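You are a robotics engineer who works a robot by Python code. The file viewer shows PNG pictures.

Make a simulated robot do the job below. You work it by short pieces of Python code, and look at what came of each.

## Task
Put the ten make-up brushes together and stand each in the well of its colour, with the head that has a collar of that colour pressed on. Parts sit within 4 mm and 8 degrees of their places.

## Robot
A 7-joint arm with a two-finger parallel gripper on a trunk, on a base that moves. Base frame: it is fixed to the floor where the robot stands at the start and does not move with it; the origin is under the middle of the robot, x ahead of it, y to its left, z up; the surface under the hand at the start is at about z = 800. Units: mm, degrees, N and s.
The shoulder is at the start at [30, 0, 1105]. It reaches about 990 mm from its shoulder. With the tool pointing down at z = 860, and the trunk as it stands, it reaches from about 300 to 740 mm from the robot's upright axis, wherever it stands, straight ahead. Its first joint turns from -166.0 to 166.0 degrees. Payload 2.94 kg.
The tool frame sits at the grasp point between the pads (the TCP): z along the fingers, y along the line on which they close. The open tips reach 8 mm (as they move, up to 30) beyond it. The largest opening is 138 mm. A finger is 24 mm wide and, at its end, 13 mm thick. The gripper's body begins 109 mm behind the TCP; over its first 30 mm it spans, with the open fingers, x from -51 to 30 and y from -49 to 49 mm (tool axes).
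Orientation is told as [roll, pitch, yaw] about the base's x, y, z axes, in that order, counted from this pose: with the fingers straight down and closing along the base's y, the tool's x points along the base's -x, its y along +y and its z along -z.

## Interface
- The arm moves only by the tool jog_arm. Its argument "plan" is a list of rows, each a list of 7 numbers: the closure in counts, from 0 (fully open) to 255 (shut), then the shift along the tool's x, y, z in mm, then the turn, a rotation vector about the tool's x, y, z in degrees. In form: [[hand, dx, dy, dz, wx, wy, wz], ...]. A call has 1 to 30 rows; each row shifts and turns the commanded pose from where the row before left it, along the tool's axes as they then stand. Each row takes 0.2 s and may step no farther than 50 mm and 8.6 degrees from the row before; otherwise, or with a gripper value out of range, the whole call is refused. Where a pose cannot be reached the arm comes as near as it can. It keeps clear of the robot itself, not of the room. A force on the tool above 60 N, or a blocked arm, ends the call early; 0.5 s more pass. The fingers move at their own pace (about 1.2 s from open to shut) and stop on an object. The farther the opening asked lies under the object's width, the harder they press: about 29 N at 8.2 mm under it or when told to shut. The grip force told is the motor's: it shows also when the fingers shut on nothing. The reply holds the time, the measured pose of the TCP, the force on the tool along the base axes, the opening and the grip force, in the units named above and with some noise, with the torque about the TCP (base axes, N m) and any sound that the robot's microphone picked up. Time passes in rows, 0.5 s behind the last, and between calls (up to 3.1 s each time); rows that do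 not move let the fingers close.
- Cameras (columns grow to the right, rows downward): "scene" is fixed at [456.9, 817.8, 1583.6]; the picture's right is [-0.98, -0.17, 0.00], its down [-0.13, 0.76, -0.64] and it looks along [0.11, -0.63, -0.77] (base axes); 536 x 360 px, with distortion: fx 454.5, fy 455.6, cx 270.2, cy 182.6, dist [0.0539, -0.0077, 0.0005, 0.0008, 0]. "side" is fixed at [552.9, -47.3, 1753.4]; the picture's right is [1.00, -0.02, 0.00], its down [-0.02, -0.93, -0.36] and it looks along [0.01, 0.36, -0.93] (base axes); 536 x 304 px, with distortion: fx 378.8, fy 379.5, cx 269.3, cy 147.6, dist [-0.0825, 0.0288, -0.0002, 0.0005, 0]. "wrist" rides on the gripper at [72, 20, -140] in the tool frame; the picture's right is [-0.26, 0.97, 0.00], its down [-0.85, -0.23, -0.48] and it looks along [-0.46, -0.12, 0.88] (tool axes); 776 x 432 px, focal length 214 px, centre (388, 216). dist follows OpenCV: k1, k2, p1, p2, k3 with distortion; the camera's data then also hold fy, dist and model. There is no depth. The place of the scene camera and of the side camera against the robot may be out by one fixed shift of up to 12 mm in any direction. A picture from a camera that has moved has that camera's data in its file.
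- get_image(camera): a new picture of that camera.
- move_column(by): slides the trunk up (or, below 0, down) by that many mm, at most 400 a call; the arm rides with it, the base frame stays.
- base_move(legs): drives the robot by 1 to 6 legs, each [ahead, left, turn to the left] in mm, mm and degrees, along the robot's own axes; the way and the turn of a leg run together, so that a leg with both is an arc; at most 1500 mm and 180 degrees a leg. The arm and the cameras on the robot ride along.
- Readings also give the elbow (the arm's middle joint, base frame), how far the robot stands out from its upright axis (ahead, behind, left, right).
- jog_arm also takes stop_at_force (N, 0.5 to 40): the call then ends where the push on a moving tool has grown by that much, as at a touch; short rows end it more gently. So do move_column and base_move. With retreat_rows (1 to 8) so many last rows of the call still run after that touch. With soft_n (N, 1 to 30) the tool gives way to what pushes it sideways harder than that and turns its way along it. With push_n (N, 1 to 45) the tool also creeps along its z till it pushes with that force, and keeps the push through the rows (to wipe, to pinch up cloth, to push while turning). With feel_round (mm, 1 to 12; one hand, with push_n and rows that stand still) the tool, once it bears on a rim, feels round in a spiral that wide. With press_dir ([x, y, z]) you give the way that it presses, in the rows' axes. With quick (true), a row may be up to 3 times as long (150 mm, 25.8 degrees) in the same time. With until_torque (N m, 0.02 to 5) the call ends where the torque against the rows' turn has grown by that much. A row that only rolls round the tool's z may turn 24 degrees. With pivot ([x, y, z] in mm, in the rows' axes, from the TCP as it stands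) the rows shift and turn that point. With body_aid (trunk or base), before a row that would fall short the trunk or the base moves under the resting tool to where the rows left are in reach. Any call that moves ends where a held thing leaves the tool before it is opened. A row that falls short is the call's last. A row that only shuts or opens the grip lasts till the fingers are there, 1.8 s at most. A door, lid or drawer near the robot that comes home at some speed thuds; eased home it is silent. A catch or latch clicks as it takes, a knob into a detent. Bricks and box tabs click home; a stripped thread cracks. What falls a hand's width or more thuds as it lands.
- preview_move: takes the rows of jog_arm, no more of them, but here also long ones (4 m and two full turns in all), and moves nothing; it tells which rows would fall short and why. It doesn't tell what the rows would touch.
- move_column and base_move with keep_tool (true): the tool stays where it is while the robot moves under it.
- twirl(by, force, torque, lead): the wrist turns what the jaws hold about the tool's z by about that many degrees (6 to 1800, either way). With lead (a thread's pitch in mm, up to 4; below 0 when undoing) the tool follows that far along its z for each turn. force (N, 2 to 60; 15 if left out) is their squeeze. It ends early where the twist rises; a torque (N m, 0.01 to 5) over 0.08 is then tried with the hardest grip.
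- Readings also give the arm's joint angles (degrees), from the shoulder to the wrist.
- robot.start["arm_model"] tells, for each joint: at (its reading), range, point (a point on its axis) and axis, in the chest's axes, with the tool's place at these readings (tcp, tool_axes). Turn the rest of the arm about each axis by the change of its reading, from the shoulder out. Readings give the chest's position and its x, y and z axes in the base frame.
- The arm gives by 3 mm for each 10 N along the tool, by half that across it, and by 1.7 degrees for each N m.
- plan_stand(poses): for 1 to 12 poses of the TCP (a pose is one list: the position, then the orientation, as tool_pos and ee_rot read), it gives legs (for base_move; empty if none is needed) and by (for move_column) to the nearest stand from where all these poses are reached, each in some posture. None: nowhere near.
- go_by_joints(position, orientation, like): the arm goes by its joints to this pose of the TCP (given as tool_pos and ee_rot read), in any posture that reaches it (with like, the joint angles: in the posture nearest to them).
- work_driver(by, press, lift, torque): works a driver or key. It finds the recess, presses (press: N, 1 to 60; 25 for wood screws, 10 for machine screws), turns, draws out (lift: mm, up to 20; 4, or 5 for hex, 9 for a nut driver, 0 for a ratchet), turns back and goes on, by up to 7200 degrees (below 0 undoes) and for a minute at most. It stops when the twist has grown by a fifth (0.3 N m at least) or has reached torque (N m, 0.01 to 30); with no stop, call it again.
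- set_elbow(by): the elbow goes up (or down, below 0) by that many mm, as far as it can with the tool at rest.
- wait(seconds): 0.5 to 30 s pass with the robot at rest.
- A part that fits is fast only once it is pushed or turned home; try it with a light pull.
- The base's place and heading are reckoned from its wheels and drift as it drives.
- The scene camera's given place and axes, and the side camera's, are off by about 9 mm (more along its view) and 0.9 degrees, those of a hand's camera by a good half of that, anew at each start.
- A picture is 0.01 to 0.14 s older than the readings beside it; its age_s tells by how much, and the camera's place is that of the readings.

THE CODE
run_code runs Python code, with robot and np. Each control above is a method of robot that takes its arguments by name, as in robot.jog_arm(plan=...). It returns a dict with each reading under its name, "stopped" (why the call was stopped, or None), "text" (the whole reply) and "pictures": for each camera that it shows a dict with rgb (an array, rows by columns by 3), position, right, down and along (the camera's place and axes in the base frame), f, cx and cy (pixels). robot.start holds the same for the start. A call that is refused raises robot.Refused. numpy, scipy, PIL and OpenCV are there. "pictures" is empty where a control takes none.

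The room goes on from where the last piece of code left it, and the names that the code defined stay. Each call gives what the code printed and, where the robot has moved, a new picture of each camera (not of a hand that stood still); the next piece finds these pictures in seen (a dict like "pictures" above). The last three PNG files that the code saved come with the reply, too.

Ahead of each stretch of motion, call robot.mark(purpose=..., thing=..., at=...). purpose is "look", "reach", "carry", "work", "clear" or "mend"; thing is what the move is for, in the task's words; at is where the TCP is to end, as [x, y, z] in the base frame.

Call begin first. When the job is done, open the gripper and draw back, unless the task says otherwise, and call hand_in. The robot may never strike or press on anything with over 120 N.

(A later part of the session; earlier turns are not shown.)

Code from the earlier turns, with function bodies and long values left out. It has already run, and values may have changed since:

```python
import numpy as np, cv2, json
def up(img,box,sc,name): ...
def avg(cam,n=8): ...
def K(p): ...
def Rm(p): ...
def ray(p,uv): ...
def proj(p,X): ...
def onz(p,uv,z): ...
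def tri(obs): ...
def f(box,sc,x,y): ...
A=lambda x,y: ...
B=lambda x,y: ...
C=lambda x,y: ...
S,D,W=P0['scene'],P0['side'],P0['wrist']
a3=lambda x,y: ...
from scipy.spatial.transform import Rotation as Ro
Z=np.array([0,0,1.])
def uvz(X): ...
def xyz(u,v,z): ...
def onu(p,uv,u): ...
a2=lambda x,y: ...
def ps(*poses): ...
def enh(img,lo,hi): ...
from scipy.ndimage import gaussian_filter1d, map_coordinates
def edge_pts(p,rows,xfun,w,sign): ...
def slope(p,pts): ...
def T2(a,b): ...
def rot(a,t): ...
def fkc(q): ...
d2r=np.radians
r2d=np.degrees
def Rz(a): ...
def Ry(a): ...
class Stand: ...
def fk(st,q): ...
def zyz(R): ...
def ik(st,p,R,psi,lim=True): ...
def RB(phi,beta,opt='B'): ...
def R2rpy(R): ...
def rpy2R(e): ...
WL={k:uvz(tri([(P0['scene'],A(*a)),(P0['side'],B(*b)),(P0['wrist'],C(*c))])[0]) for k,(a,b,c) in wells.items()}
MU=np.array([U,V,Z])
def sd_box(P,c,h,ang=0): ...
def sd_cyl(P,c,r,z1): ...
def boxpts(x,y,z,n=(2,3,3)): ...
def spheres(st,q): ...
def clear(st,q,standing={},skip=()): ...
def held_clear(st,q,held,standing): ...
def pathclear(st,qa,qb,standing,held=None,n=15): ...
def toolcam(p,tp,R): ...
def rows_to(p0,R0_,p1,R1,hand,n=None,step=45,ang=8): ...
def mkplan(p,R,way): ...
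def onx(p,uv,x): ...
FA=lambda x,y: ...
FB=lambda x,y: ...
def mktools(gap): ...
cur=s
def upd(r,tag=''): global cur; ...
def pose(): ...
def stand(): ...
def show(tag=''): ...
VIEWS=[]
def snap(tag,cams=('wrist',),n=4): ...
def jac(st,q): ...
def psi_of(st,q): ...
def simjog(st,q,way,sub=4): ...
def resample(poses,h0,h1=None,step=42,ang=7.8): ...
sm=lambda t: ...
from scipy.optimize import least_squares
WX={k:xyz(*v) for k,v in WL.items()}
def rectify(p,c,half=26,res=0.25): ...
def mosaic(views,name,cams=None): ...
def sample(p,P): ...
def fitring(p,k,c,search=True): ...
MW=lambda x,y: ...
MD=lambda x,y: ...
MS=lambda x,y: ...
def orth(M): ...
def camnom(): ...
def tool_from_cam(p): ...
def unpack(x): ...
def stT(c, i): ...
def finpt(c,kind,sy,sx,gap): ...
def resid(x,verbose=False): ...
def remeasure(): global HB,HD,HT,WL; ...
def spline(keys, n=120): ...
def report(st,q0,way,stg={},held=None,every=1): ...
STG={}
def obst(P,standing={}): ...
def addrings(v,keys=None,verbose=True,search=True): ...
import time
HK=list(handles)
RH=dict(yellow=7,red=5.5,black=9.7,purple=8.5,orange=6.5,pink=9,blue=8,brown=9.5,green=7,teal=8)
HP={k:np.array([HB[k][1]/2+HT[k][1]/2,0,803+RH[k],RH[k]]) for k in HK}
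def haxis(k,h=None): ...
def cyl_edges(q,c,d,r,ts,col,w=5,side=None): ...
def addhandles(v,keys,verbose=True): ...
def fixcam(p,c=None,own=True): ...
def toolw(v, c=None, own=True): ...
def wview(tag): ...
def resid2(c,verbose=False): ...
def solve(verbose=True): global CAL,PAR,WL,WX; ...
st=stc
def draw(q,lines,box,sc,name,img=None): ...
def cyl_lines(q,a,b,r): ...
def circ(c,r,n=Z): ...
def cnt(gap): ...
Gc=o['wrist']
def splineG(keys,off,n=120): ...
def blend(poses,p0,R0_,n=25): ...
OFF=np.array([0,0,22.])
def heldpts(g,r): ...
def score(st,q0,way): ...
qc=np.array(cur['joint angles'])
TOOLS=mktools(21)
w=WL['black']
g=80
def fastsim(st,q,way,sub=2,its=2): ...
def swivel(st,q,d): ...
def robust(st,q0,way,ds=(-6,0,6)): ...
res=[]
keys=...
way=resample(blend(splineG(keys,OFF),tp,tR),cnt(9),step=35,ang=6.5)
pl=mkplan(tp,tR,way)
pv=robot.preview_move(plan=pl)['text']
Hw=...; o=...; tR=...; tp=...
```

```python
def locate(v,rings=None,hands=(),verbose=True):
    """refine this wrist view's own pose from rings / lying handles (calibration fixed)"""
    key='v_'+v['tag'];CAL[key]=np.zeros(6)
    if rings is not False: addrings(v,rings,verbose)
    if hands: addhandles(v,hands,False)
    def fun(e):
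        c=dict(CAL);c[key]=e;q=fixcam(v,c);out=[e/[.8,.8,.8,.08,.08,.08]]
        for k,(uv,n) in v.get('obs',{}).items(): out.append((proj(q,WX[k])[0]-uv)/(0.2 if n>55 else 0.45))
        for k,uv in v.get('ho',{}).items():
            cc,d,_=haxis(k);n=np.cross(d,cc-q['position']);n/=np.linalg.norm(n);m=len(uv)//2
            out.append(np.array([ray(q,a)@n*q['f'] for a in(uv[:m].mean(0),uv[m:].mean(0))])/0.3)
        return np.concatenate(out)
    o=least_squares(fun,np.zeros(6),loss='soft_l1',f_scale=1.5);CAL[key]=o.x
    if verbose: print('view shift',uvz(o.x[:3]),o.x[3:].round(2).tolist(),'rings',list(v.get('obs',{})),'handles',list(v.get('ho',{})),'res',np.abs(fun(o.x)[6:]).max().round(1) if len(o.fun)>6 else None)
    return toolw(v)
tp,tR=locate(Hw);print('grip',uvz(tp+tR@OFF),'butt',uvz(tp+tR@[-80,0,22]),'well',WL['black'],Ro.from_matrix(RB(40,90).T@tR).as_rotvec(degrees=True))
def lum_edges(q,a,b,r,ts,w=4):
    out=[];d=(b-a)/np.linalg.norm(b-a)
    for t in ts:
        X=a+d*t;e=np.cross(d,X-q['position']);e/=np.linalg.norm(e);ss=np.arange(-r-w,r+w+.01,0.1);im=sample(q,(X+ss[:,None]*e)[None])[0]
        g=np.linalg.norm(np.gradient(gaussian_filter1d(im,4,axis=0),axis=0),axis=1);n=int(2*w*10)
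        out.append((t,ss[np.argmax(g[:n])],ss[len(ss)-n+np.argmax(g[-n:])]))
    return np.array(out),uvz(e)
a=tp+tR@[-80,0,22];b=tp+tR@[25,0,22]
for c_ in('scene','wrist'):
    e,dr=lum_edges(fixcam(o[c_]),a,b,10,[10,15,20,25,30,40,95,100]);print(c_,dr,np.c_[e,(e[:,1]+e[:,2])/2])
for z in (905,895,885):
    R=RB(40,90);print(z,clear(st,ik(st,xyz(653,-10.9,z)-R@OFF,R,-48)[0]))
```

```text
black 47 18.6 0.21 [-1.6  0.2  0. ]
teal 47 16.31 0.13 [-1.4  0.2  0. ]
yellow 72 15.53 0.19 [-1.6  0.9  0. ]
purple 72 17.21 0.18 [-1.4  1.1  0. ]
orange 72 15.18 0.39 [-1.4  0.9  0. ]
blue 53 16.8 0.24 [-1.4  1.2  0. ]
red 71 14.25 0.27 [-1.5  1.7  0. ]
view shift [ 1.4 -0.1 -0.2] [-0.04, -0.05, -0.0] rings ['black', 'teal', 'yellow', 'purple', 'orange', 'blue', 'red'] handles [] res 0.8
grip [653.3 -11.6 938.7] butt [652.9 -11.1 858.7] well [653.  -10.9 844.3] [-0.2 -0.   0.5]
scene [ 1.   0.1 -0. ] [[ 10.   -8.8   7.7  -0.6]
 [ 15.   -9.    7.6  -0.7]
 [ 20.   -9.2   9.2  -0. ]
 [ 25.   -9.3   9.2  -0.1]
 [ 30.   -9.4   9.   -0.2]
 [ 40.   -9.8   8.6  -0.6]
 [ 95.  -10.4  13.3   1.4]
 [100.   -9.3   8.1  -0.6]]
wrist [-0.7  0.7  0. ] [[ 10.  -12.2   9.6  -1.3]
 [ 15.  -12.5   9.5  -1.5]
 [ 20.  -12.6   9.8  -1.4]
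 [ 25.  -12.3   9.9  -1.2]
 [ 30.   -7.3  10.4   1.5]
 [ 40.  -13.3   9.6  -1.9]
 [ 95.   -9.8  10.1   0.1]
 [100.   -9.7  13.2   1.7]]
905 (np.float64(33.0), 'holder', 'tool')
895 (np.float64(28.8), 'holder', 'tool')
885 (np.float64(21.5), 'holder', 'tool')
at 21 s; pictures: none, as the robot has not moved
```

```python
Rw=RB(40,90);c0=WX['black'].copy()
way=[(np.r_[c0[:2],z]-Rw@OFF,Rw,cnt(9)) for z in (928,918,908,898,890,884,880)]
r=upd(robot.jog_arm(plan=mkplan(tp,tR,way),stop_at_force=5),'ins');show();print(r['text'])
o=snap('H1i',('wrist','scene'));tp,tR=locate(o['wrist']);print('butt',uvz(tp+tR@[-80,0,22]),Ro.from_matrix(RB(40,90).T@tR).as_rotvec(degrees=True))
up(o['wrist']['rgb'],(280,130,500,350),5,'a.png');up(o['scene']['rgb'],(200,50,400,200),6,'b.png')
```

```text
uvz [635.7 -25.3 886.5] rpy [145.8, 89.6, 15.7] F [3.1, -0.5, 0.7] M [0.0, -0.18, -0.09] gap 20.9 29.1 q [68.0, 79.0, 42.1, 112.1, 72.6, 49.0, 5.7] stop stopped in row 7: the force on the tool changed by as much as was asked; the commanded pose now lies on the row's line, as far along as the tool got t 24.2
time_s: 24.2
tool_pos: [630.4, 85.5, 886.5]
ee_rot: [145.8, 89.6, 15.7]
wrist_force: [3.1, -0.5, 0.7]
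moment: [0.0, -0.18, -0.09]
finger_gap: 20.9
grip_force: 29.1
joint angles: [68.0, 79.0, 42.1, 112.1, 72.6, 49.0, 5.7]
elbow: [263.6, -253.6, 1149.4]
joints allow a turn about the tool's z of: [170.0, -250.0]
trunk travel left (down, up): [-326.0, 128.0]
robot x, y, heading: [80.2, 66.9, 0.1]
stands out: [588.0, 283.0, 283.0, 397.0]
chest position: [77.2, 69.2, 1104.9]
chest axes: [[1.0, 0.0024, -0.0002], [-0.0024, 1.0, 0.0], [0.0002, 0.0, 1.0]]
stopped in row 7: the force on the tool changed by as much as was asked; the commanded pose now lies on the row's line, as far along as the tool got
teal 39 16.52 0.48 [-0.   0.7  0. ]
green 59 15.86 0.08 [-0.1  0.8  0. ]
pink 62 18.16 0.32 [0.3 1.  0. ]
yellow 72 15.66 0.25 [-0.1  1.6  0. ]
purple 62 17.22 0.28 [0.3 1.6 0. ]
orange 72 15.4 0.44 [0.4 1.7 0. ]
blue 46 16.74 0.25 [0.2 1.7 0. ]
red 53 14.21 0.32 [0.3 1.9 0. ]
view shift [ 0.2 -0.4 -0.3] [-0.03, -0.02, 0.07] rings ['teal', 'green', 'pink', 'yellow', 'purple', 'orange', 'blue', 'red'] handles [] res 1.4
butt [653.  -10.6 805.5] [-0.1  0.3 -0.3]
at 24 s; pictures: scene, wrist, side, a.png, b.png
```

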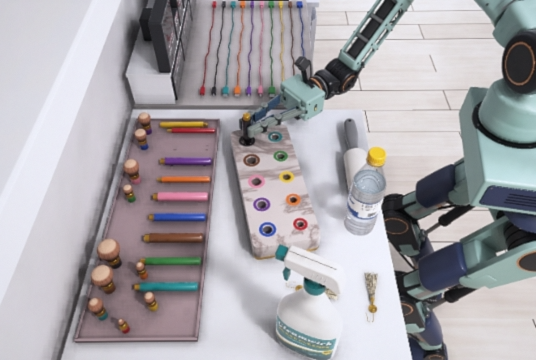

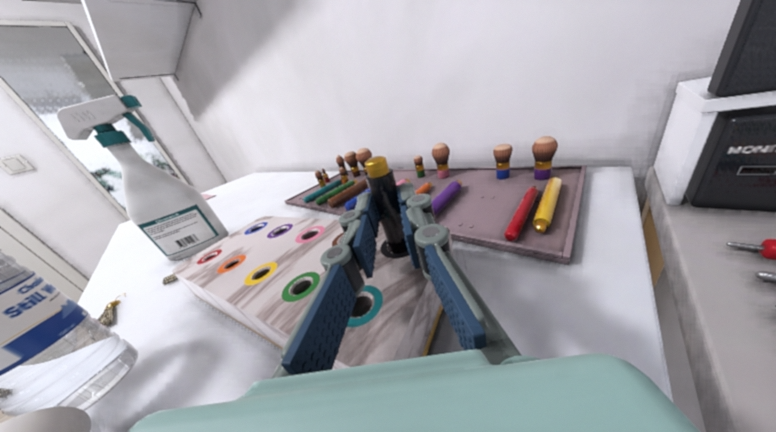

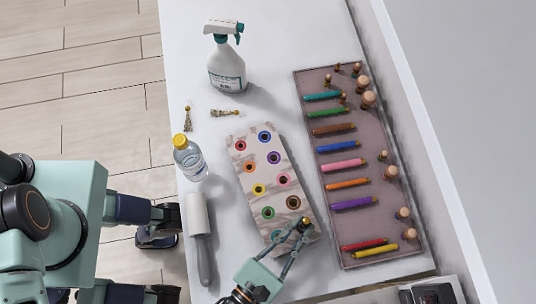

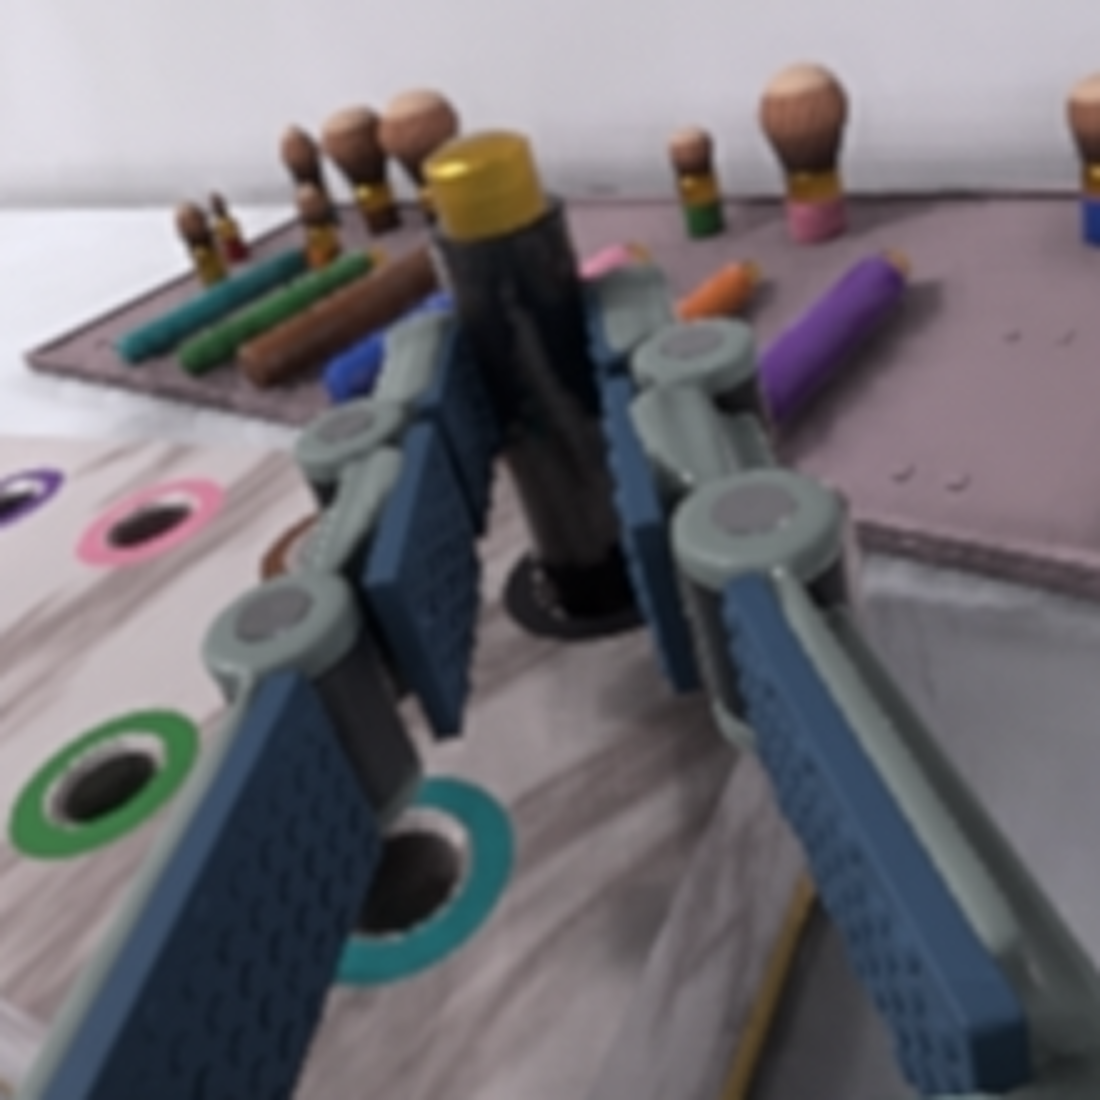

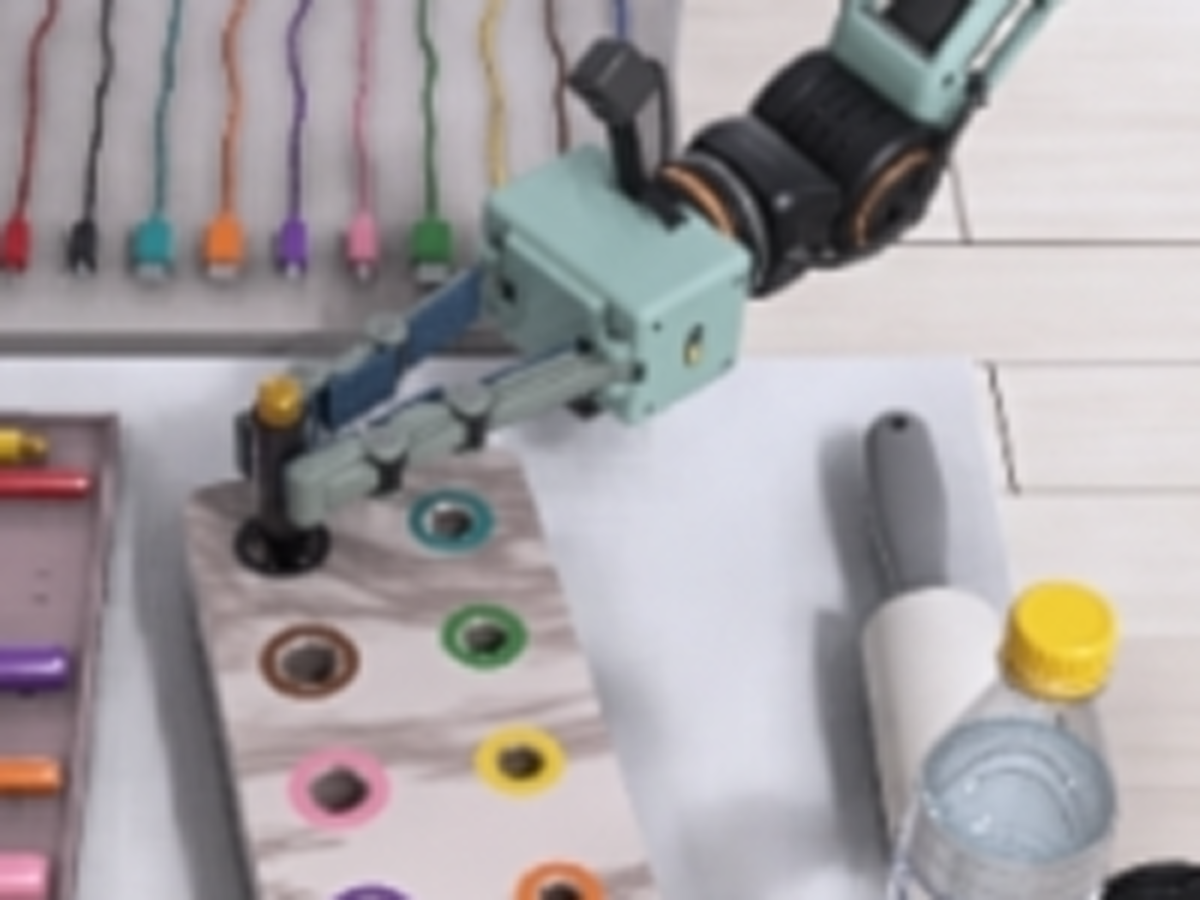

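```python
def boxlines(tp,tR,x,y,z):
    L=[]
    for a in x:
        for b in y: L.append([tp+tR@[a,b,c] for c in z])
        for c in z: L.append([tp+tR@[a,b,c] for b in y])
    for b in y:
        for c in z: L.append([tp+tR@[a,b,c] for a in x])
    return L
def modl(tp,tR,q=None):
    L=boxlines(tp,tR,(-51,-31),(-18,18),(-172,-118))+boxlines(tp,tR,(-30,30),(-49,49),(-180,-109))+[circ(tp+tR@[0,0,z],37,tR[:,2]) for z in(-200,-240)]
    if q is not None:
        R5=fk(st,q)[6];L+=[circ(tp+tR@[0,0,-272]+R5[:,1]*t,38,R5[:,1]) for t in(-30,30)]
    return L
t0,R00=toolw(W);draw(fixcam(D),modl(t0,R00),(30,0,150,90),10,'a.png')
t0,R00=toolw(Gc);draw(fixcam([v for v in VIEWS if v['tag']=='G1c' and v['cam']=='scene'][0]),modl(t0,R00,qc),(110,0,240,130),9,'b.png')
draw(fixcam(o['scene']),modl(tp,tR,np.array(cur['joint angles'])),(260,40,380,140),10,'c.png');
```

```text
at 24 s; pictures: a.png, b.png, c.png
```

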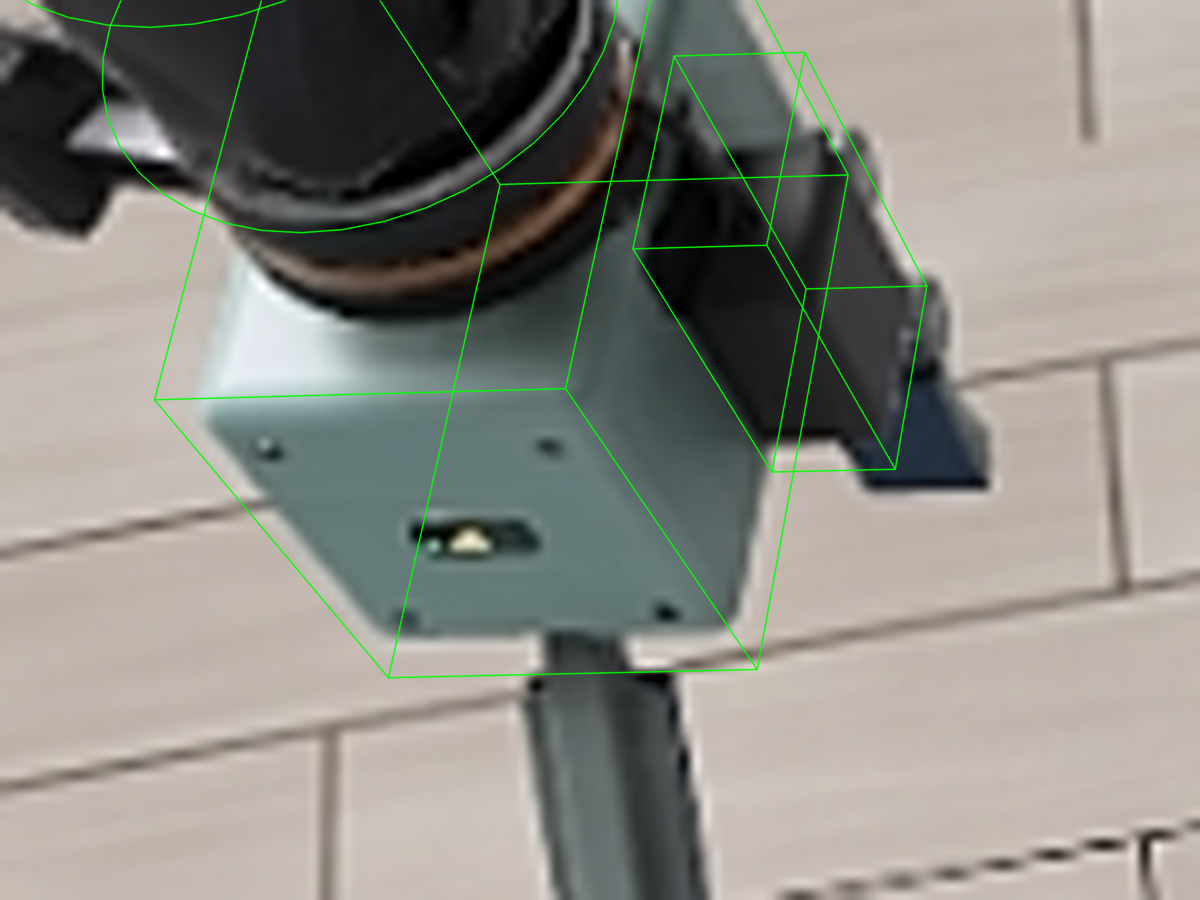

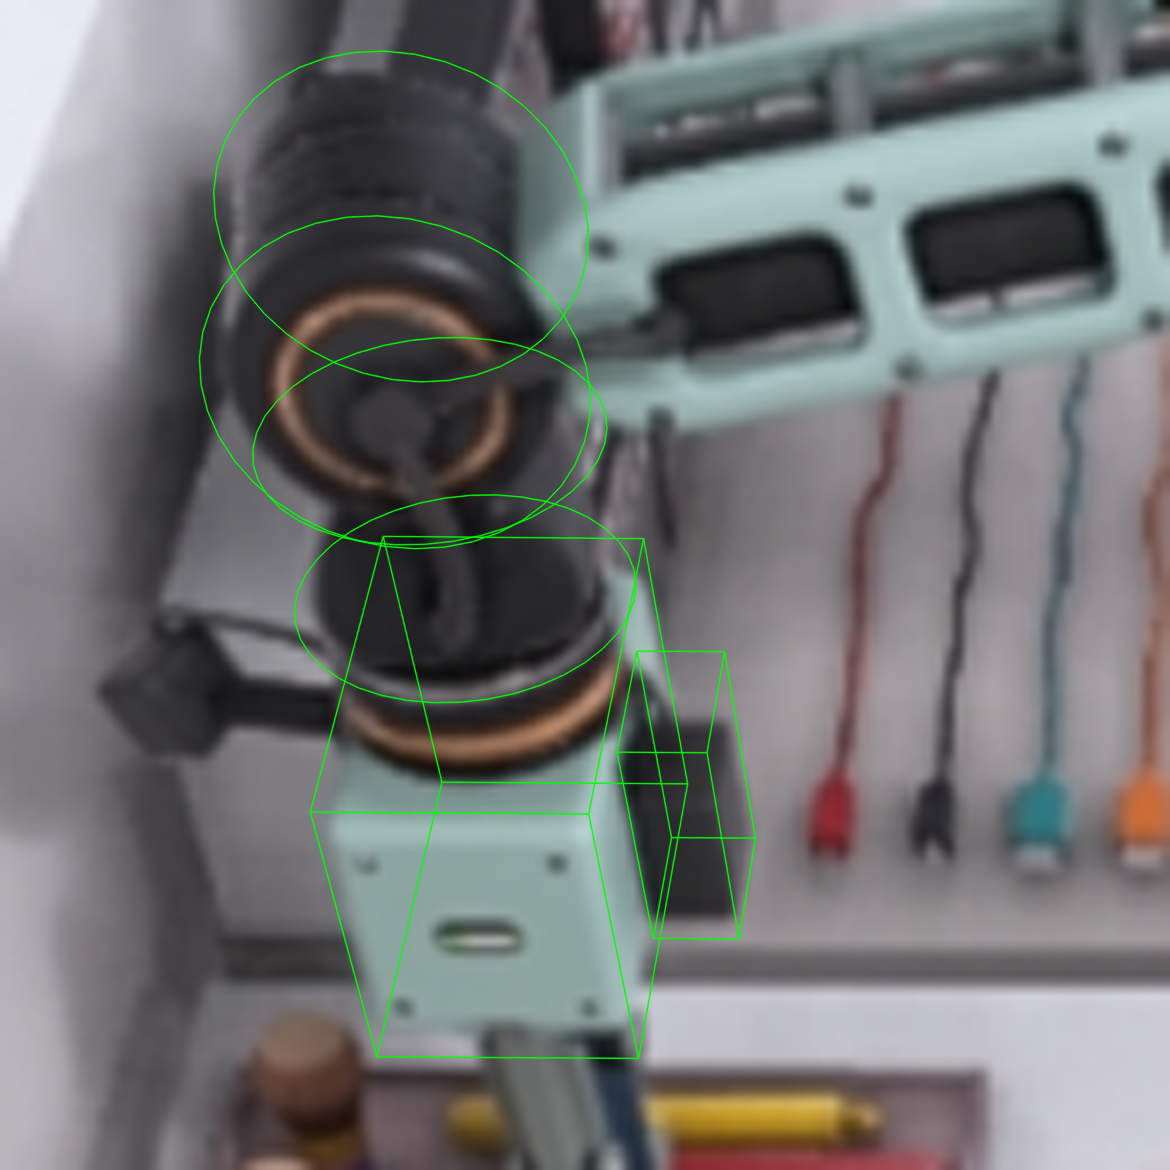

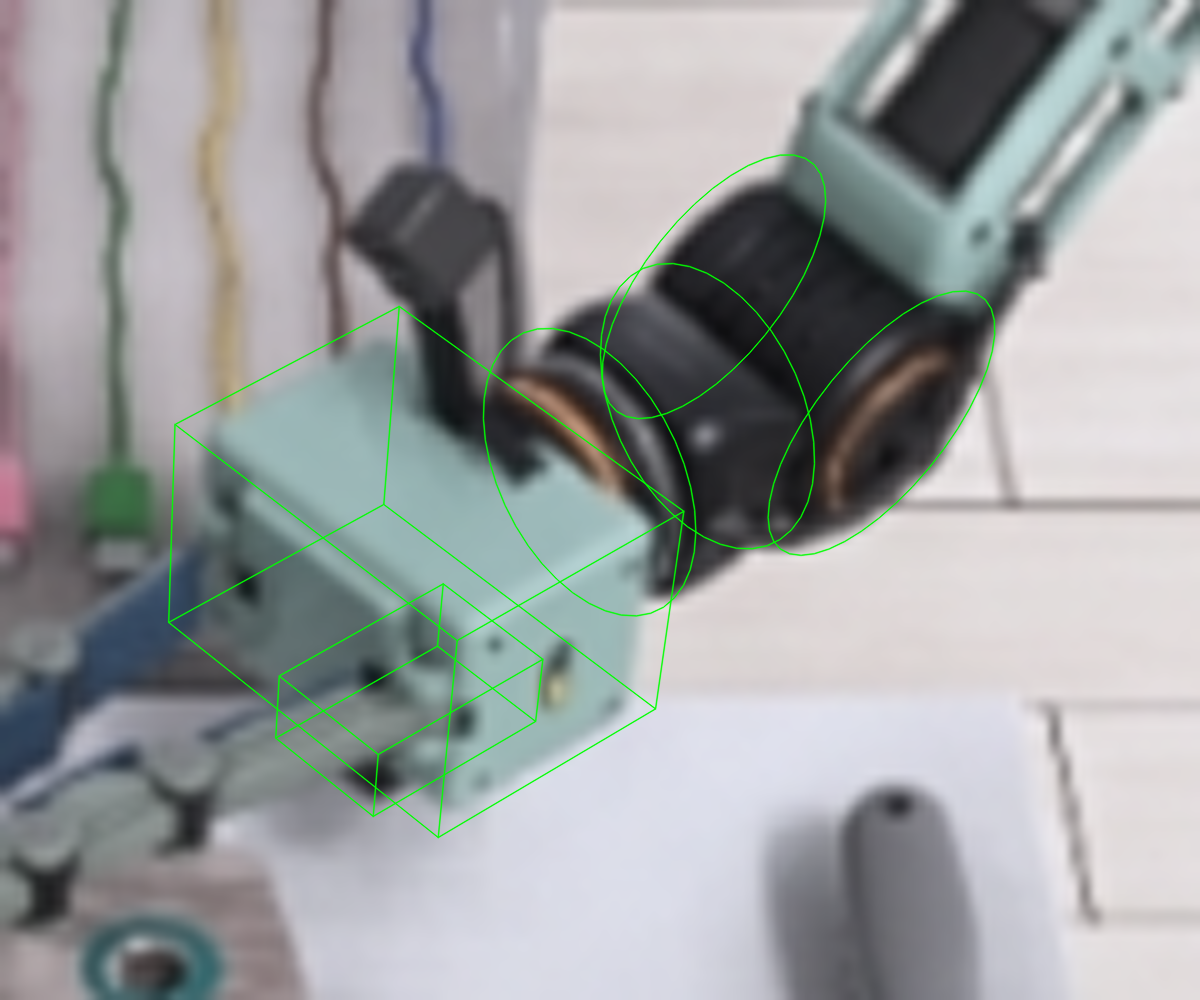

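```python
def mktools(gap):
    h=gap/2;F=[]
    for sg in(-1,1):
        F+=[(x,sg*(h+y),z,0) for x in(-12,0,12) for y in(0,13) for z in(30,15,0)]
        F+=[(x,sg*(h+13),z,7.5) for x in(-6,6) for z in(-8,-28,-48)]
        F+=[(x,sg*(h+13+(30-h-13)*t),-48-65*t,8) for x in(-5,5) for t in(.33,.66,1)]
    return np.array(boxpts((-30,30),(-49,49),(-178,-109),(3,7,4))+boxpts((-51,-31),(-16,16),(-163,-120))+[(77,21,-149,20)]+[(0,0,z,35) for z in(-190,-215,-245)]+F)
def spheres(st,q):
    p,R,e,w,R3,R4,R5=fk(st,q)
    P=np.vstack([p+TOOLS[:,:3]@R.T,w+np.outer([-15,15],R5[:,1]),w-np.outer(np.linspace(60,330,8),R4[:,2]),e,st.sh+np.outer(np.linspace(100,340,5),R3[:,2])])
    return P,np.r_[TOOLS[:,3],39,39,np.linspace(44,52,8),62,[58]*5],['tool']*len(TOOLS)+['wrist']*2+['fore']*8+['elbow']+['upper']*5
def clear_rows(st,sq,stg,held=None,skip=(),hskip=()):
    Ps=[];Hs=[]
    for q in sq:
        P,r,nm=spheres(st,q);Ps.append(P)
        if held is not None: p,R=fk(st,q)[:2];Hs.append(p+held[:,:3]@R.T)
    n=len(sq);o=obst(np.vstack(Ps)@MU.T,stg);d=np.min([v.reshape(n,-1)-r for k,v in o.items() if k not in skip],axis=0).min(1);dh=None
    if held is not None:
        o=obst(np.vstack(Hs)@MU.T,stg);dh=np.min([v.reshape(n,-1)-held[:,3] for k,v in o.items() if k not in hskip],axis=0).min(1)
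    return d,dh
def optimise(mk,x0,sig,cost,iters=14,pop=14,seed=0):
    rng=np.random.default_rng(seed);m=np.array(x0,float);sg=np.array(sig,float);best=(cost(mk(m)),m.copy())
    for it in range(iters):
        X=m+sg*rng.standard_normal((pop,len(m)));X[0]=best[1];c=np.array([cost(mk(x)) for x in X]);i=np.argsort(c)[:max(3,pop//4)]
        if c[i[0]]<best[0]: best=(c[i[0]],X[i[0]].copy())
        sg=0.55*sg+0.45*np.maximum(X[i].std(0),0.15*sg)*1.15;m=X[i].mean(0)
    return best
def mkcost(st,q0,stg,psi_t,held=None,need=25,ramp0=2,ramp1=2,skip=(),pw=0.4):
    qa,qb=swivel(st,q0,-2),swivel(st,q0,2)
    def cost(way):
        if len(way)>28: return 1e4+len(way)
        c=0
        for i,q1 in enumerate((q0,qa,qb)):
            sq=fastsim(st,q1,way,1,3);dq=np.abs(np.diff(np.vstack([q1,sq]),axis=0))[:,[0,2,4,6]].max()
            c+=(max(dq,11)+pw*abs(psi_of(st,sq[-1])-psi_t)+2*max(0,np.abs(sq[:,4]).max()-156)+2*max(0,np.abs(sq[:,5]).max()-108)+2*max(0,sq[:,3].max()-144)+2*max(0,np.abs(sq[:,6]).max()-160)+5*np.linalg.norm(fk(st,sq[-1])[0]-way[-1][0]))/3
            if i==0:
                d,dh=clear_rows(st,sq,stg,held,skip);n=len(sq);j=np.arange(n);nd=need*np.minimum(1,np.minimum((j+0.5)/(ramp0+1),(n-j-0.5)/(ramp1+1)))
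                c+=3*np.maximum(0,nd-d).max()+(3*np.maximum(0,nd-dh).max() if dh is not None else 0)
        P=np.array([w_[0] for w_ in way]);return c+1.2*len(way)+0.06*np.linalg.norm(np.diff(P,axis=0),axis=1).sum()+0.12*np.linalg.norm(np.diff(P,2,axis=0),axis=1).sum()
    return cost
def phibeta(R): z=uvz(R[:,2]);x=uvz(R[:,0]);b=r2d(np.arctan2(x[2],-z[2]));fw=z*np.sin(d2r(b))+x*np.cos(d2r(b));return r2d(np.arctan2(fw[1],fw[0])),b
def plan_to_handle(tp,tR,ug,vg,gap,zpre=842,psi_t=-42,phig=0,seed=0):
    q0=np.array(cur['joint angles']);g0=uvz(tp+tR@OFF);ph,b=phibeta(tR);dr=np.array([np.cos(d2r(ph)),np.sin(d2r(ph))])
    def mk(x):
        a=g0[:2]+(np.array([ug,vg])-g0[:2])*0.3+x[0:2];c=g0[:2]+(np.array([ug,vg])-g0[:2])*0.72+x[4:6]
        keys=[(*g0,ph,b),(*(g0[:2]-3*dr),max(g0[2]+20,938),ph,b-1),(*a,968+x[2],x[3],66),(*c,935+x[6],x[7],32),(ug-2,vg,zpre+24,phig,2),(ug,vg,zpre,phig,0)]
        return resample(blend(splineG(keys,OFF,70),tp,tR,15),cnt(gap),step=38,ang=7)
    az=r2d(np.arctan2(vg-uvz(st.sh)[1],600))
    b_=optimise(mk,[0,0,0,ph*0.5+az*0.5+5,0,0,0,12+az],[12,12,8,8,10,12,10,8],mkcost(st,q0,STG,psi_t,ramp0=3),seed=seed);print('cost',round(b_[0],1),b_[1]);return mk(b_[1])
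STG['black']=(WL['black'][:2],10.3,924);TOOLS=mktools(32)
t=time.time();way=plan_to_handle(tp,tR,811,183,31);print(time.time()-t);report(st,np.array(cur['joint angles']),way,STG,None,1);
```

```text
cost 60.5 [  4.2 -12.6 -10.6  36.2   7.2  -6.1  -4.3  18.6]
19.55823516845703
0 [633.4 -26.5 923.2] w [ 425. -201.  924.] [ 70.  74.  45. 116.  74.  48.   8.] psi -48 dq 5.0 6 s_black/tool  err 0.0
1 [641.7 -19.5 949.4] w [ 432. -192.  972.] [ 69.  67.  48. 119.  79.  43.  10.] psi -46 dq 7.0 13 s_black/tool  err 0.0
2 [658.3  -5.  957.9] w [ 450. -171. 1013.] [ 67.  61.  51. 121.  85.  35.  11.] psi -44 dq 8.0 23 s_black/tool  err 0.0
3 [675.3  10.4 963.6] w [ 470. -146. 1050.] [ 64.  56.  54. 121.  91.  28.  13.] psi -42 dq 8.0 34 s_black/tool  err 0.0
4 [691.3  26.7 966.8] w [ 492. -117. 1084.] [ 59.  51.  56. 121.  96.  20.  16.] psi -40 dq 8.0 47 s_black/tool  err 0.0
5 [706.5  44.3 967.1] w [ 514.  -83. 1111.] [ 54.  47.  56. 119. 102.  12.  18.] psi -37 dq 8.0 58 s_black/tool  err 0.0
6 [721.1  62.6 965.1] w [ 537.  -45. 1134.] [ 46.  43.  55. 117. 110.   5.  20.] psi -34 dq 8.0 72 s_black/tool  err 0.0
7 [735.   80.8 961.5] w [ 561.   -7. 1152.] [ 38.  41.  53. 113. 114.  -3.  23.] psi -32 dq 8.0 87 s_black/tool  err 0.0
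8 [747.9  98.4 956.6] w [ 588.   30. 1166.] [ 32.  42.  52. 107. 118. -14.  26.] psi -32 dq 10.0 100 s_black/tool  err 0.0
9 [759.7 114.7 951. ] w [ 617.   64. 1177.] [ 26.  44.  52. 101. 121. -24.  28.] psi -34 dq 11.0 92 cab/wrist  err 0.0
10 [769.9 129.8 945.1] w [ 648.   95. 1186.] [ 20.  47.  51.  93. 124. -35.  28.] psi -35 dq 11.0 70 cab/wrist  err 0.0
11 [778.9 144.6 938.5] w [ 679.  124. 1191.] [ 14.  51.  50.  84. 127. -45.  29.] psi -37 dq 10.0 55 cab/fore  err 0.0
12 [787.5 158.7 930.3] w [ 711.  148. 1191.] [  8.  55.  49.  74. 130. -55.  30.] psi -39 dq 10.0 41 cab/fore  err 0.0
13 [795.9 171.6 918.8] w [ 746.  168. 1186.] [  2.  61.  48.  62. 132. -64.  30.] psi -41 dq 12.0 38 cab/fore  err 0.0
14 [804.7 181.5 899.8] w [ 784.  181. 1171.] [ -5.  69.  47.  45. 134. -75.  27.] psi -43 dq 17.0 53 cab/fore  err 0.0
15 [811. 183. 864.] w [ 811.  183. 1136.] [-12.  78.  46.  26. 135. -83.  20.] psi -45 dq 19.0 28 tray/tool  err 0.0
at 24 s; pictures: none, as the robot has not moved
```

```python
def go(way,tp,tR,pre=(),tag='',**kw):
    pl=list(pre)+mkplan(tp,tR,way)
    if len(pl)<=30:
        pv=robot.preview_move(plan=pl)['text']
        if 'every row' not in pv: print('NOT RUN',pv);return None
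    r=upd(robot.jog_arm(plan=pl,**kw),tag);show(tag)
    ex=[l for l in r['text'].split('\n') if not any(l.startswith(k) for k in('time_s','tool_pos','ee_rot','wrist_force','moment','finger_gap','grip_force','joint','elbow','trunk','robot x','stands out','chest','stopped in'))]
    if ex: print('  >>',ex)
    return r
def openrow(gap): return [cnt(gap),0,0,0,0,0,0]
LY=set(HK)-{'black'}
def lookG(tag,k,draw_=True):
    o=snap(tag,('wrist',));v=o['wrist'];tp,tR=locate(v,False,[h for h in LY if abs(HP[h][0]-HP[k][0])<170 and h!='yellow'])
    print('grip pt',uvz(tp+tR@OFF),'handle v',HP[k][0].round(1),Ro.from_matrix(RB(0,0).T@tR).as_rotvec(degrees=True),'psi',round(psi_of(st,np.array(cur['joint angles']))))
    if draw_:
        q=fixcam(v);L=[]
        for h in LY:
            c,d,r_=haxis(h);L+=cyl_lines(q,c-d*55,c+d*50,r_)+[circ(c+d*50,r_,d)]
        draw(q,L,(250,100,520,340),4,'a.png')
    return tp,tR
robot.mark(purpose='clear',thing='black brush handle',at=[float(a) for a in tp])
r=upd(robot.jog_arm(plan=[openrow(31)]),'open');show()
robot.mark(purpose='reach',thing='blue brush handle',at=[float(a) for a in xyz(811,183,838)])
r=go(way,tp,tR,tag='G2');tp,tR=lookG('G2','blue')
```

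```text
uvz [633.1 -23.8 885.4] rpy [146.8, 89.6, 16.7] F [-0.2, 0.6, 0.8] M [0.0, 0.02, -0.06] gap 31.2 0.1 q [68.1, 79.0, 42.0, 112.3, 72.6, 49.0, 5.6] stop None t 24.8
G2 uvz [808.6 186.3 860.6] rpy [0.2, -0.2, -169.7] F [-0.1, -0.5, -1.0] M [-0.02, 0.05, 0.02] gap 31.2 0.1 q [-11.6, 77.9, 44.5, 27.6, 136.1, -82.4, 20.6] stop None t 28.6
view shift [ 0.   0.8 -0.4] [0.05, 0.01, -0.01] rings [] handles ['orange', 'pink', 'purple', 'green', 'teal'] res 1.1
grip pt [810.7 186.8 837.9] handle v 183.0 [-0.3 -0.2 -0.3] psi -43
at 29 s; pictures: scene, wrist, side, a.png
```

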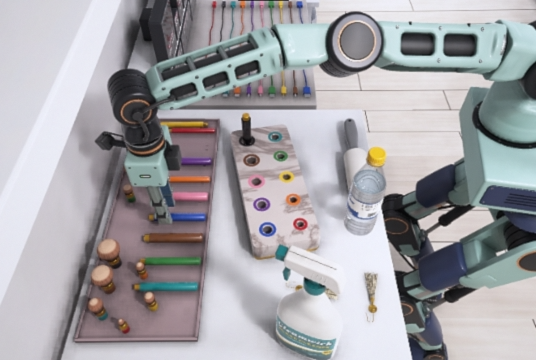

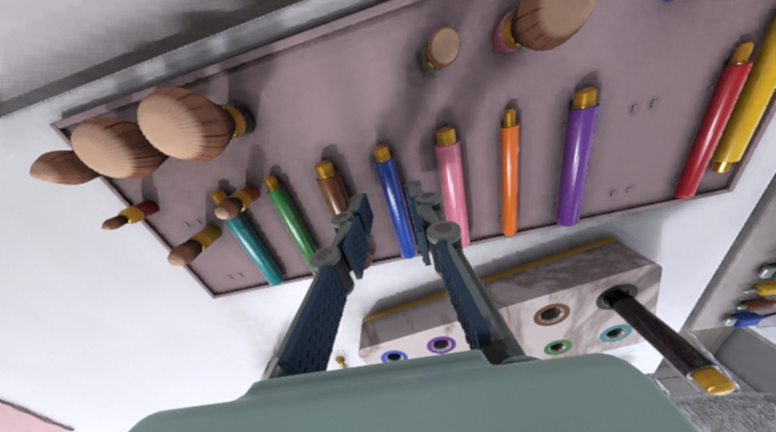

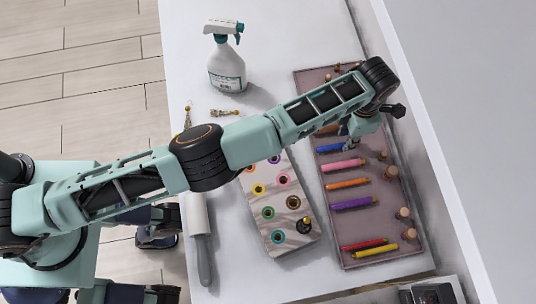

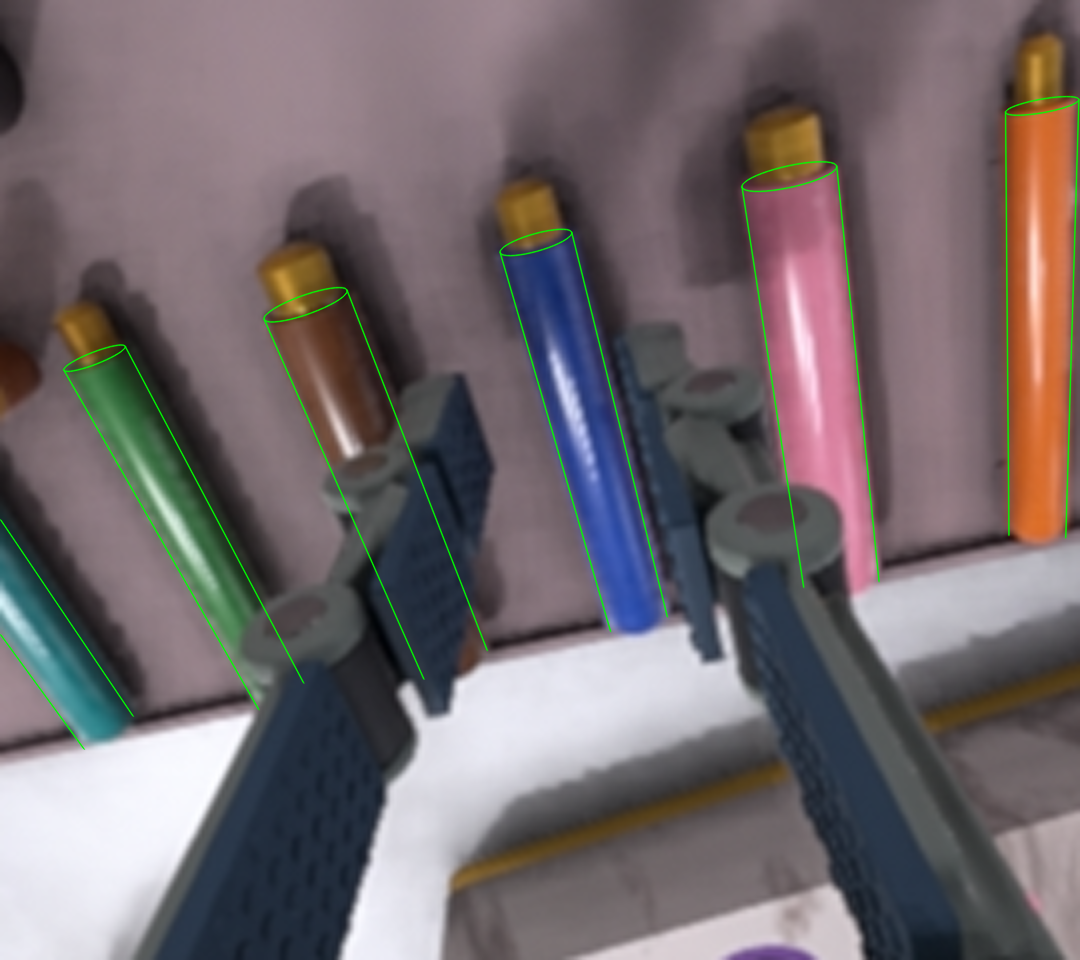

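```python
def grasp_handle(k,tp,tR,ug,gap,ztcp=838.6):
    global HOFF,GRIP
    c,d,r_=haxis(k);v=HP[k][0]+HP[k][1]*(ug-790);Rg=RB(r2d(HP[k][1]),0);z0=tp[2]
    zs=[z0-(z0-ztcp)*a for a in(0.4,0.75,1)]
    r=go([(xyz(ug,v,z),Rg,cnt(gap)) for z in zs],tp,tR,tag='down',stop_at_force=8)
    if r is None or r['stopped']: return None
    r=upd(robot.jog_arm(plan=[openrow(max(0,2*RH[k]-10))]),'grip');show('grip');LY.discard(k)
    o=snap('C'+k,('wrist',));tp,tR=locate(o['wrist'],False,[h for h in LY if abs(HP[h][0]-HP[k][0])<170 and h!='yellow'])
    g=uvz(tp)[0]-735;HOFF=np.array([0,0,tp[2]-HP[k][2]]);GRIP=g
    print('tcp',uvz(tp),'g',g.round(1),'handle at tool z',HOFF[2].round(1),Ro.from_matrix(RB(0,0).T@tR).as_rotvec(degrees=True))
    q=fixcam(o['wrist']);a=tp+tR@(HOFF+[-g,0,0]);b=tp+tR@(HOFF+[105-g,0,0]);draw(q,cyl_lines(q,a,b,r_)+[circ(b,r_,tR[:,0])],(290,120,490,310),5,'a.png')
    return tp,tR
def plan_to_well(k,tp,tR,phi,psi_t=-45,seed=0):
    q0=np.array(cur['joint angles']);g0=uvz(tp+tR@HOFF);w=WL[k];g=GRIP;ph0,b0=phibeta(tR)
    def mk(x):
        a=g0[:2]+(w[:2]-g0[:2])*0.28+x[0:2];c=g0[:2]+(w[:2]-g0[:2])*0.72+x[4:6]
        keys=[(*g0,ph0,b0),(g0[0]-2,g0[1],g0[2]+30,ph0,b0+2),(*a,925+x[2],x[3],32),(*c,975+x[6],x[7],66),(*w[:2],w[2]+g+14+max(x[8],0),phi,88),(*w[:2],w[2]+g+12,phi,90)]
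        if x[8]<8: keys.pop(4)
        return resample(blend(splineG(keys,HOFF,70),tp,tR,15),cnt(max(0,2*RH[k]-10)),step=36,ang=6.8)
    az=r2d(np.arctan2(g0[1]-uvz(st.sh)[1],600));held=np.array([(x,0,HOFF[2],RH[k]) for x in np.linspace(-g+RH[k],112-g,8)])
    b_=optimise(mk,[0,0,0,12+az,0,0,0,phi*0.55+az*0.3,0],[12,12,10,8,10,12,10,8,10],mkcost(st,q0,STG,psi_t,held,need=22,ramp0=1,ramp1=1),seed=seed);print('cost',round(b_[0],1),b_[1]);way=mk(b_[1])
    report(st,q0,way,STG,held,2);return way
def place_clear(k,phis,g,psi=-45):
    for phi in phis:
        R=RB(phi,90);o=[]
        for d in (15,20,25,30,38):
            q=ik(st,WX[k]+Z*(g-d)-R@HOFF,R,psi,False);c=clear(st,q[0],STG);o.append(f'{d}:{c[0]:.0f} {c[1]}/{c[2]}')
        print(phi,' | '.join(o),'q4',q[0][3].round())
tp,tR=grasp_handle('blue',tp,tR,811,31);TOOLS=mktools(18)
place_clear('blue',(42,46,50,54,60),GRIP)
```

```text
down uvz [808.9 181.1 840.3] rpy [-0.4, -0.3, -170.3] F [0.6, 0.9, -0.4] M [0.0, -0.03, -0.01] gap 31.2 0.0 q [-10.6, 79.3, 44.7, 28.6, 136.0, -80.3, 20.8] stop None t 30.0
grip uvz [808.9 181.2 840.7] rpy [-0.4, -0.2, -170.1] F [-1.0, -0.2, -1.2] M [0.0, -0.01, -0.01] gap 17.1 29.3 q [-10.2, 78.7, 44.7, 30.0, 135.9, -79.6, 21.3] stop None t 30.8
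view shift [-0.  -0.3 -1.9] [0.02, -0.0, -0.02] rings [] handles ['orange', 'pink', 'purple', 'green', 'brown', 'teal'] res 3.9
tcp [810.8 181.  839.1] g 75.8 handle at tool z 25.0 [0.4 0.  0.2]
42 15:10 roller/wrist | 20:5 roller/wrist | 25:0 roller/wrist | 30:-5 roller/wrist | 38:-13 roller/wrist q4 133.0
46 15:11 holder/tool | 20:7 roller/wrist | 25:2 roller/wrist | 30:-3 roller/wrist | 38:-11 roller/wrist q4 131.0
50 15:7 holder/tool | 20:3 holder/tool | 25:2 holder/tool | 30:2 holder/tool | 38:-4 roller/wrist q4 128.0
54 15:6 holder/tool | 20:1 holder/tool | 25:-4 holder/tool | 30:-5 holder/tool | 38:-5 holder/tool q4 125.0
60 15:6 holder/tool | 20:1 holder/tool | 25:-4 holder/tool | 30:-9 holder/tool | 38:-17 holder/tool q4 121.0
at 31 s; pictures: scene, wrist, side, a.png
```

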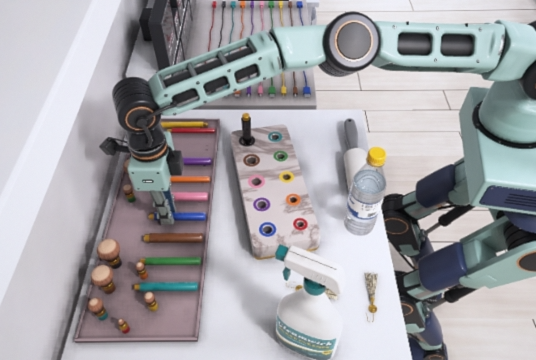

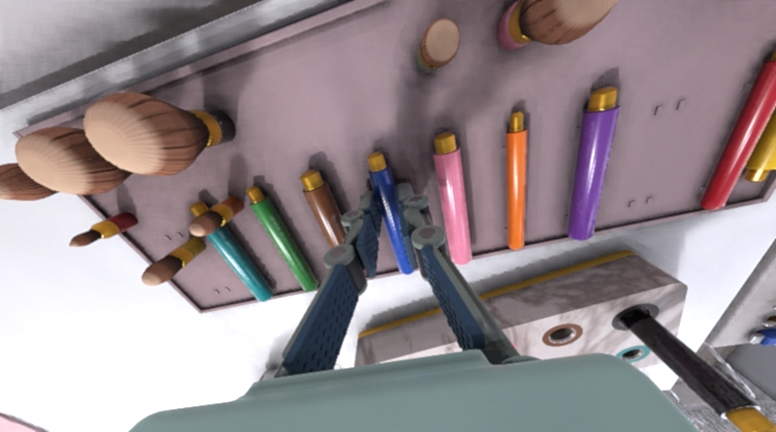

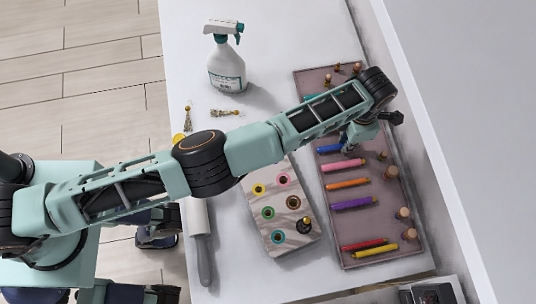

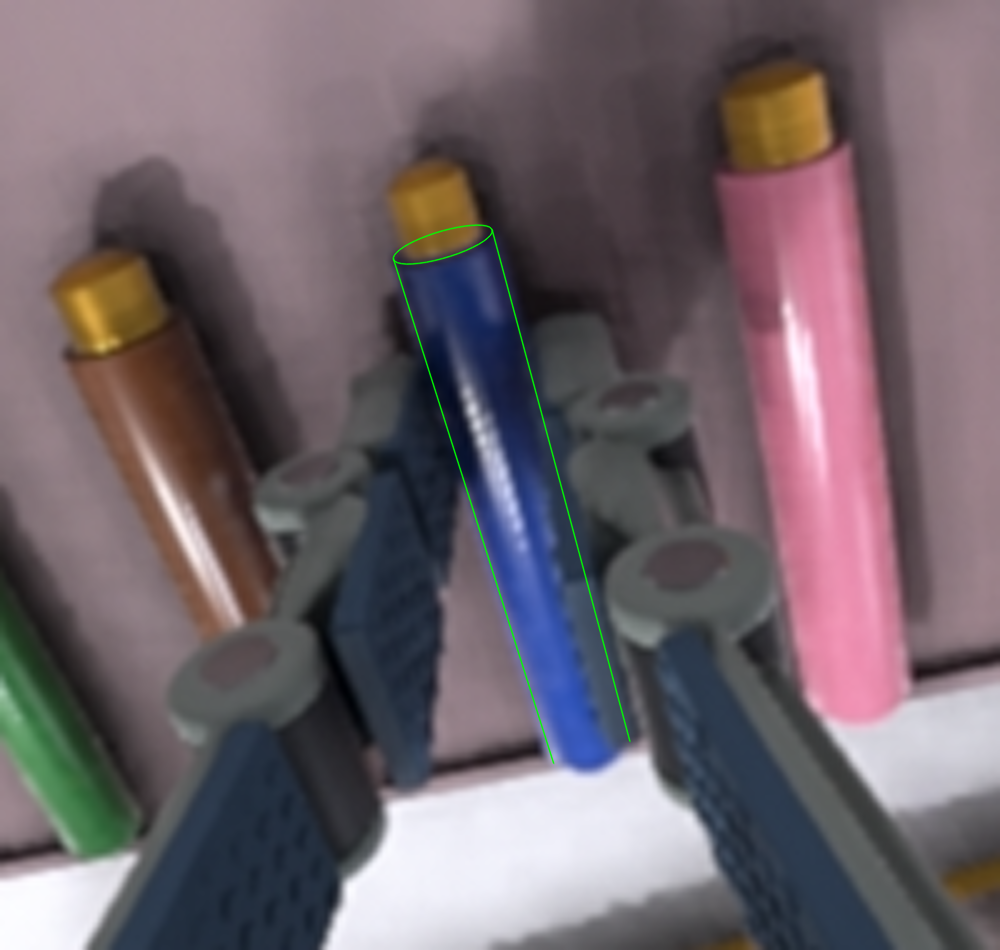

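```python
print(cur['chest position'],cur['chest axes'],cur['trunk travel left (down, up)'])
def detail(q,stg=None):
    P,r,nm=spheres(st,q);o=obst(P@MU.T,STG if stg is None else stg);return sorted([(round(float((d-r).min()),1),k,nm[np.argmin(d-r)]) for k,d in o.items()])[:4]
for phi in (44,47,50):
    R=RB(phi,90);print(phi,detail(ik(st,WX['blue']+Z*(GRIP-20)-R@HOFF,R,-45,False)[0]))
way=plan_to_well('blue',tp,tR,47)
```

```text
[77.0, 69.2, 1104.9] [[1.0, 0.0023, 0.0], [-0.0023, 1.0, 0.0], [0.0, 0.0, 1.0]] [-326.0, 128.0]
44 [(5.7, 'roller', 'wrist'), (12.6, 'holder', 'tool'), (20.9, 'bottle', 'tool'), (49.1, 'table', 'tool')]
47 [(7.5, 'roller', 'wrist'), (7.7, 'holder', 'tool'), (28.6, 'bottle', 'tool'), (49.1, 'table', 'tool')]
50 [(2.6, 'holder', 'tool'), (11.6, 'roller', 'wrist'), (36.7, 'bottle', 'tool'), (49.1, 'table', 'tool')]
cost 53.7 [ -8.4 -20.1  -1.4  25.8  -1.  -25.  -22.3  48.4  -9.5]
0 [806.8 181.  873.7] w [ 794.  180. 1145.] [ -7.  72.  45.  40. 136. -76.  25.] psi -42 dq 10.0 37 tray/tool (31.7, 'tray') err 0.0
2 [782.6 178.2 913.7] w [ 722.  170. 1179.] [  3.  57.  47.  70. 132. -58.  29.] psi -38 dq 12.0 49 cab/fore (60.2, 'tray') err 0.0
4 [758.1 173.9 932.1] w [ 660.  144. 1184.] [ 12.  49.  50.  89. 128. -42.  28.] psi -36 dq 9.0 69 cab/wrist (55.9, 'holder') err 0.0
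6 [732.7 169.7 944.7] w [ 603.  107. 1176.] [ 22.  43.  52. 103. 123. -25.  26.] psi -33 dq 9.0 101 cab/wrist (46.7, 'holder') err 0.0
8 [707.2 168.1 955. ] w [ 557.   65. 1158.] [ 31.  40.  54. 114. 117.  -8.  22.] psi -32 dq 8.0 95 holder/tool (41.4, 'holder') err 0.0
10 [681.5 169.4 962.2] w [ 525.   24. 1130.] [ 40.  43.  58. 121. 111.   6.  16.] psi -35 dq 7.0 92 holder/tool (38.8, 'holder') err 0.0
12 [651.4 174.7 963.6] w [ 489.   -7. 1084.] [ 44.  46.  54. 127. 111.  23.   5.] psi -36 dq 9.0 92 holder/tool (35.7, 'holder') err 0.0
14 [618.7 189.5 953. ] w [ 442.   -8. 1015.] [ 44.  55.  47. 134. 117.  42. -14.] psi -39 dq 9.0 72 bottle/tool (25.3, 'holder') err 0.0
16 [587.  214.3 932.1] w [402.  15. 932.] [ 42.  71.  41. 135. 114.  58. -30.] psi -47 dq 9.0 29 bottle/tool (8.3, 'holder') err 0.0
at 31 s; pictures: none, as the robot has not moved
```

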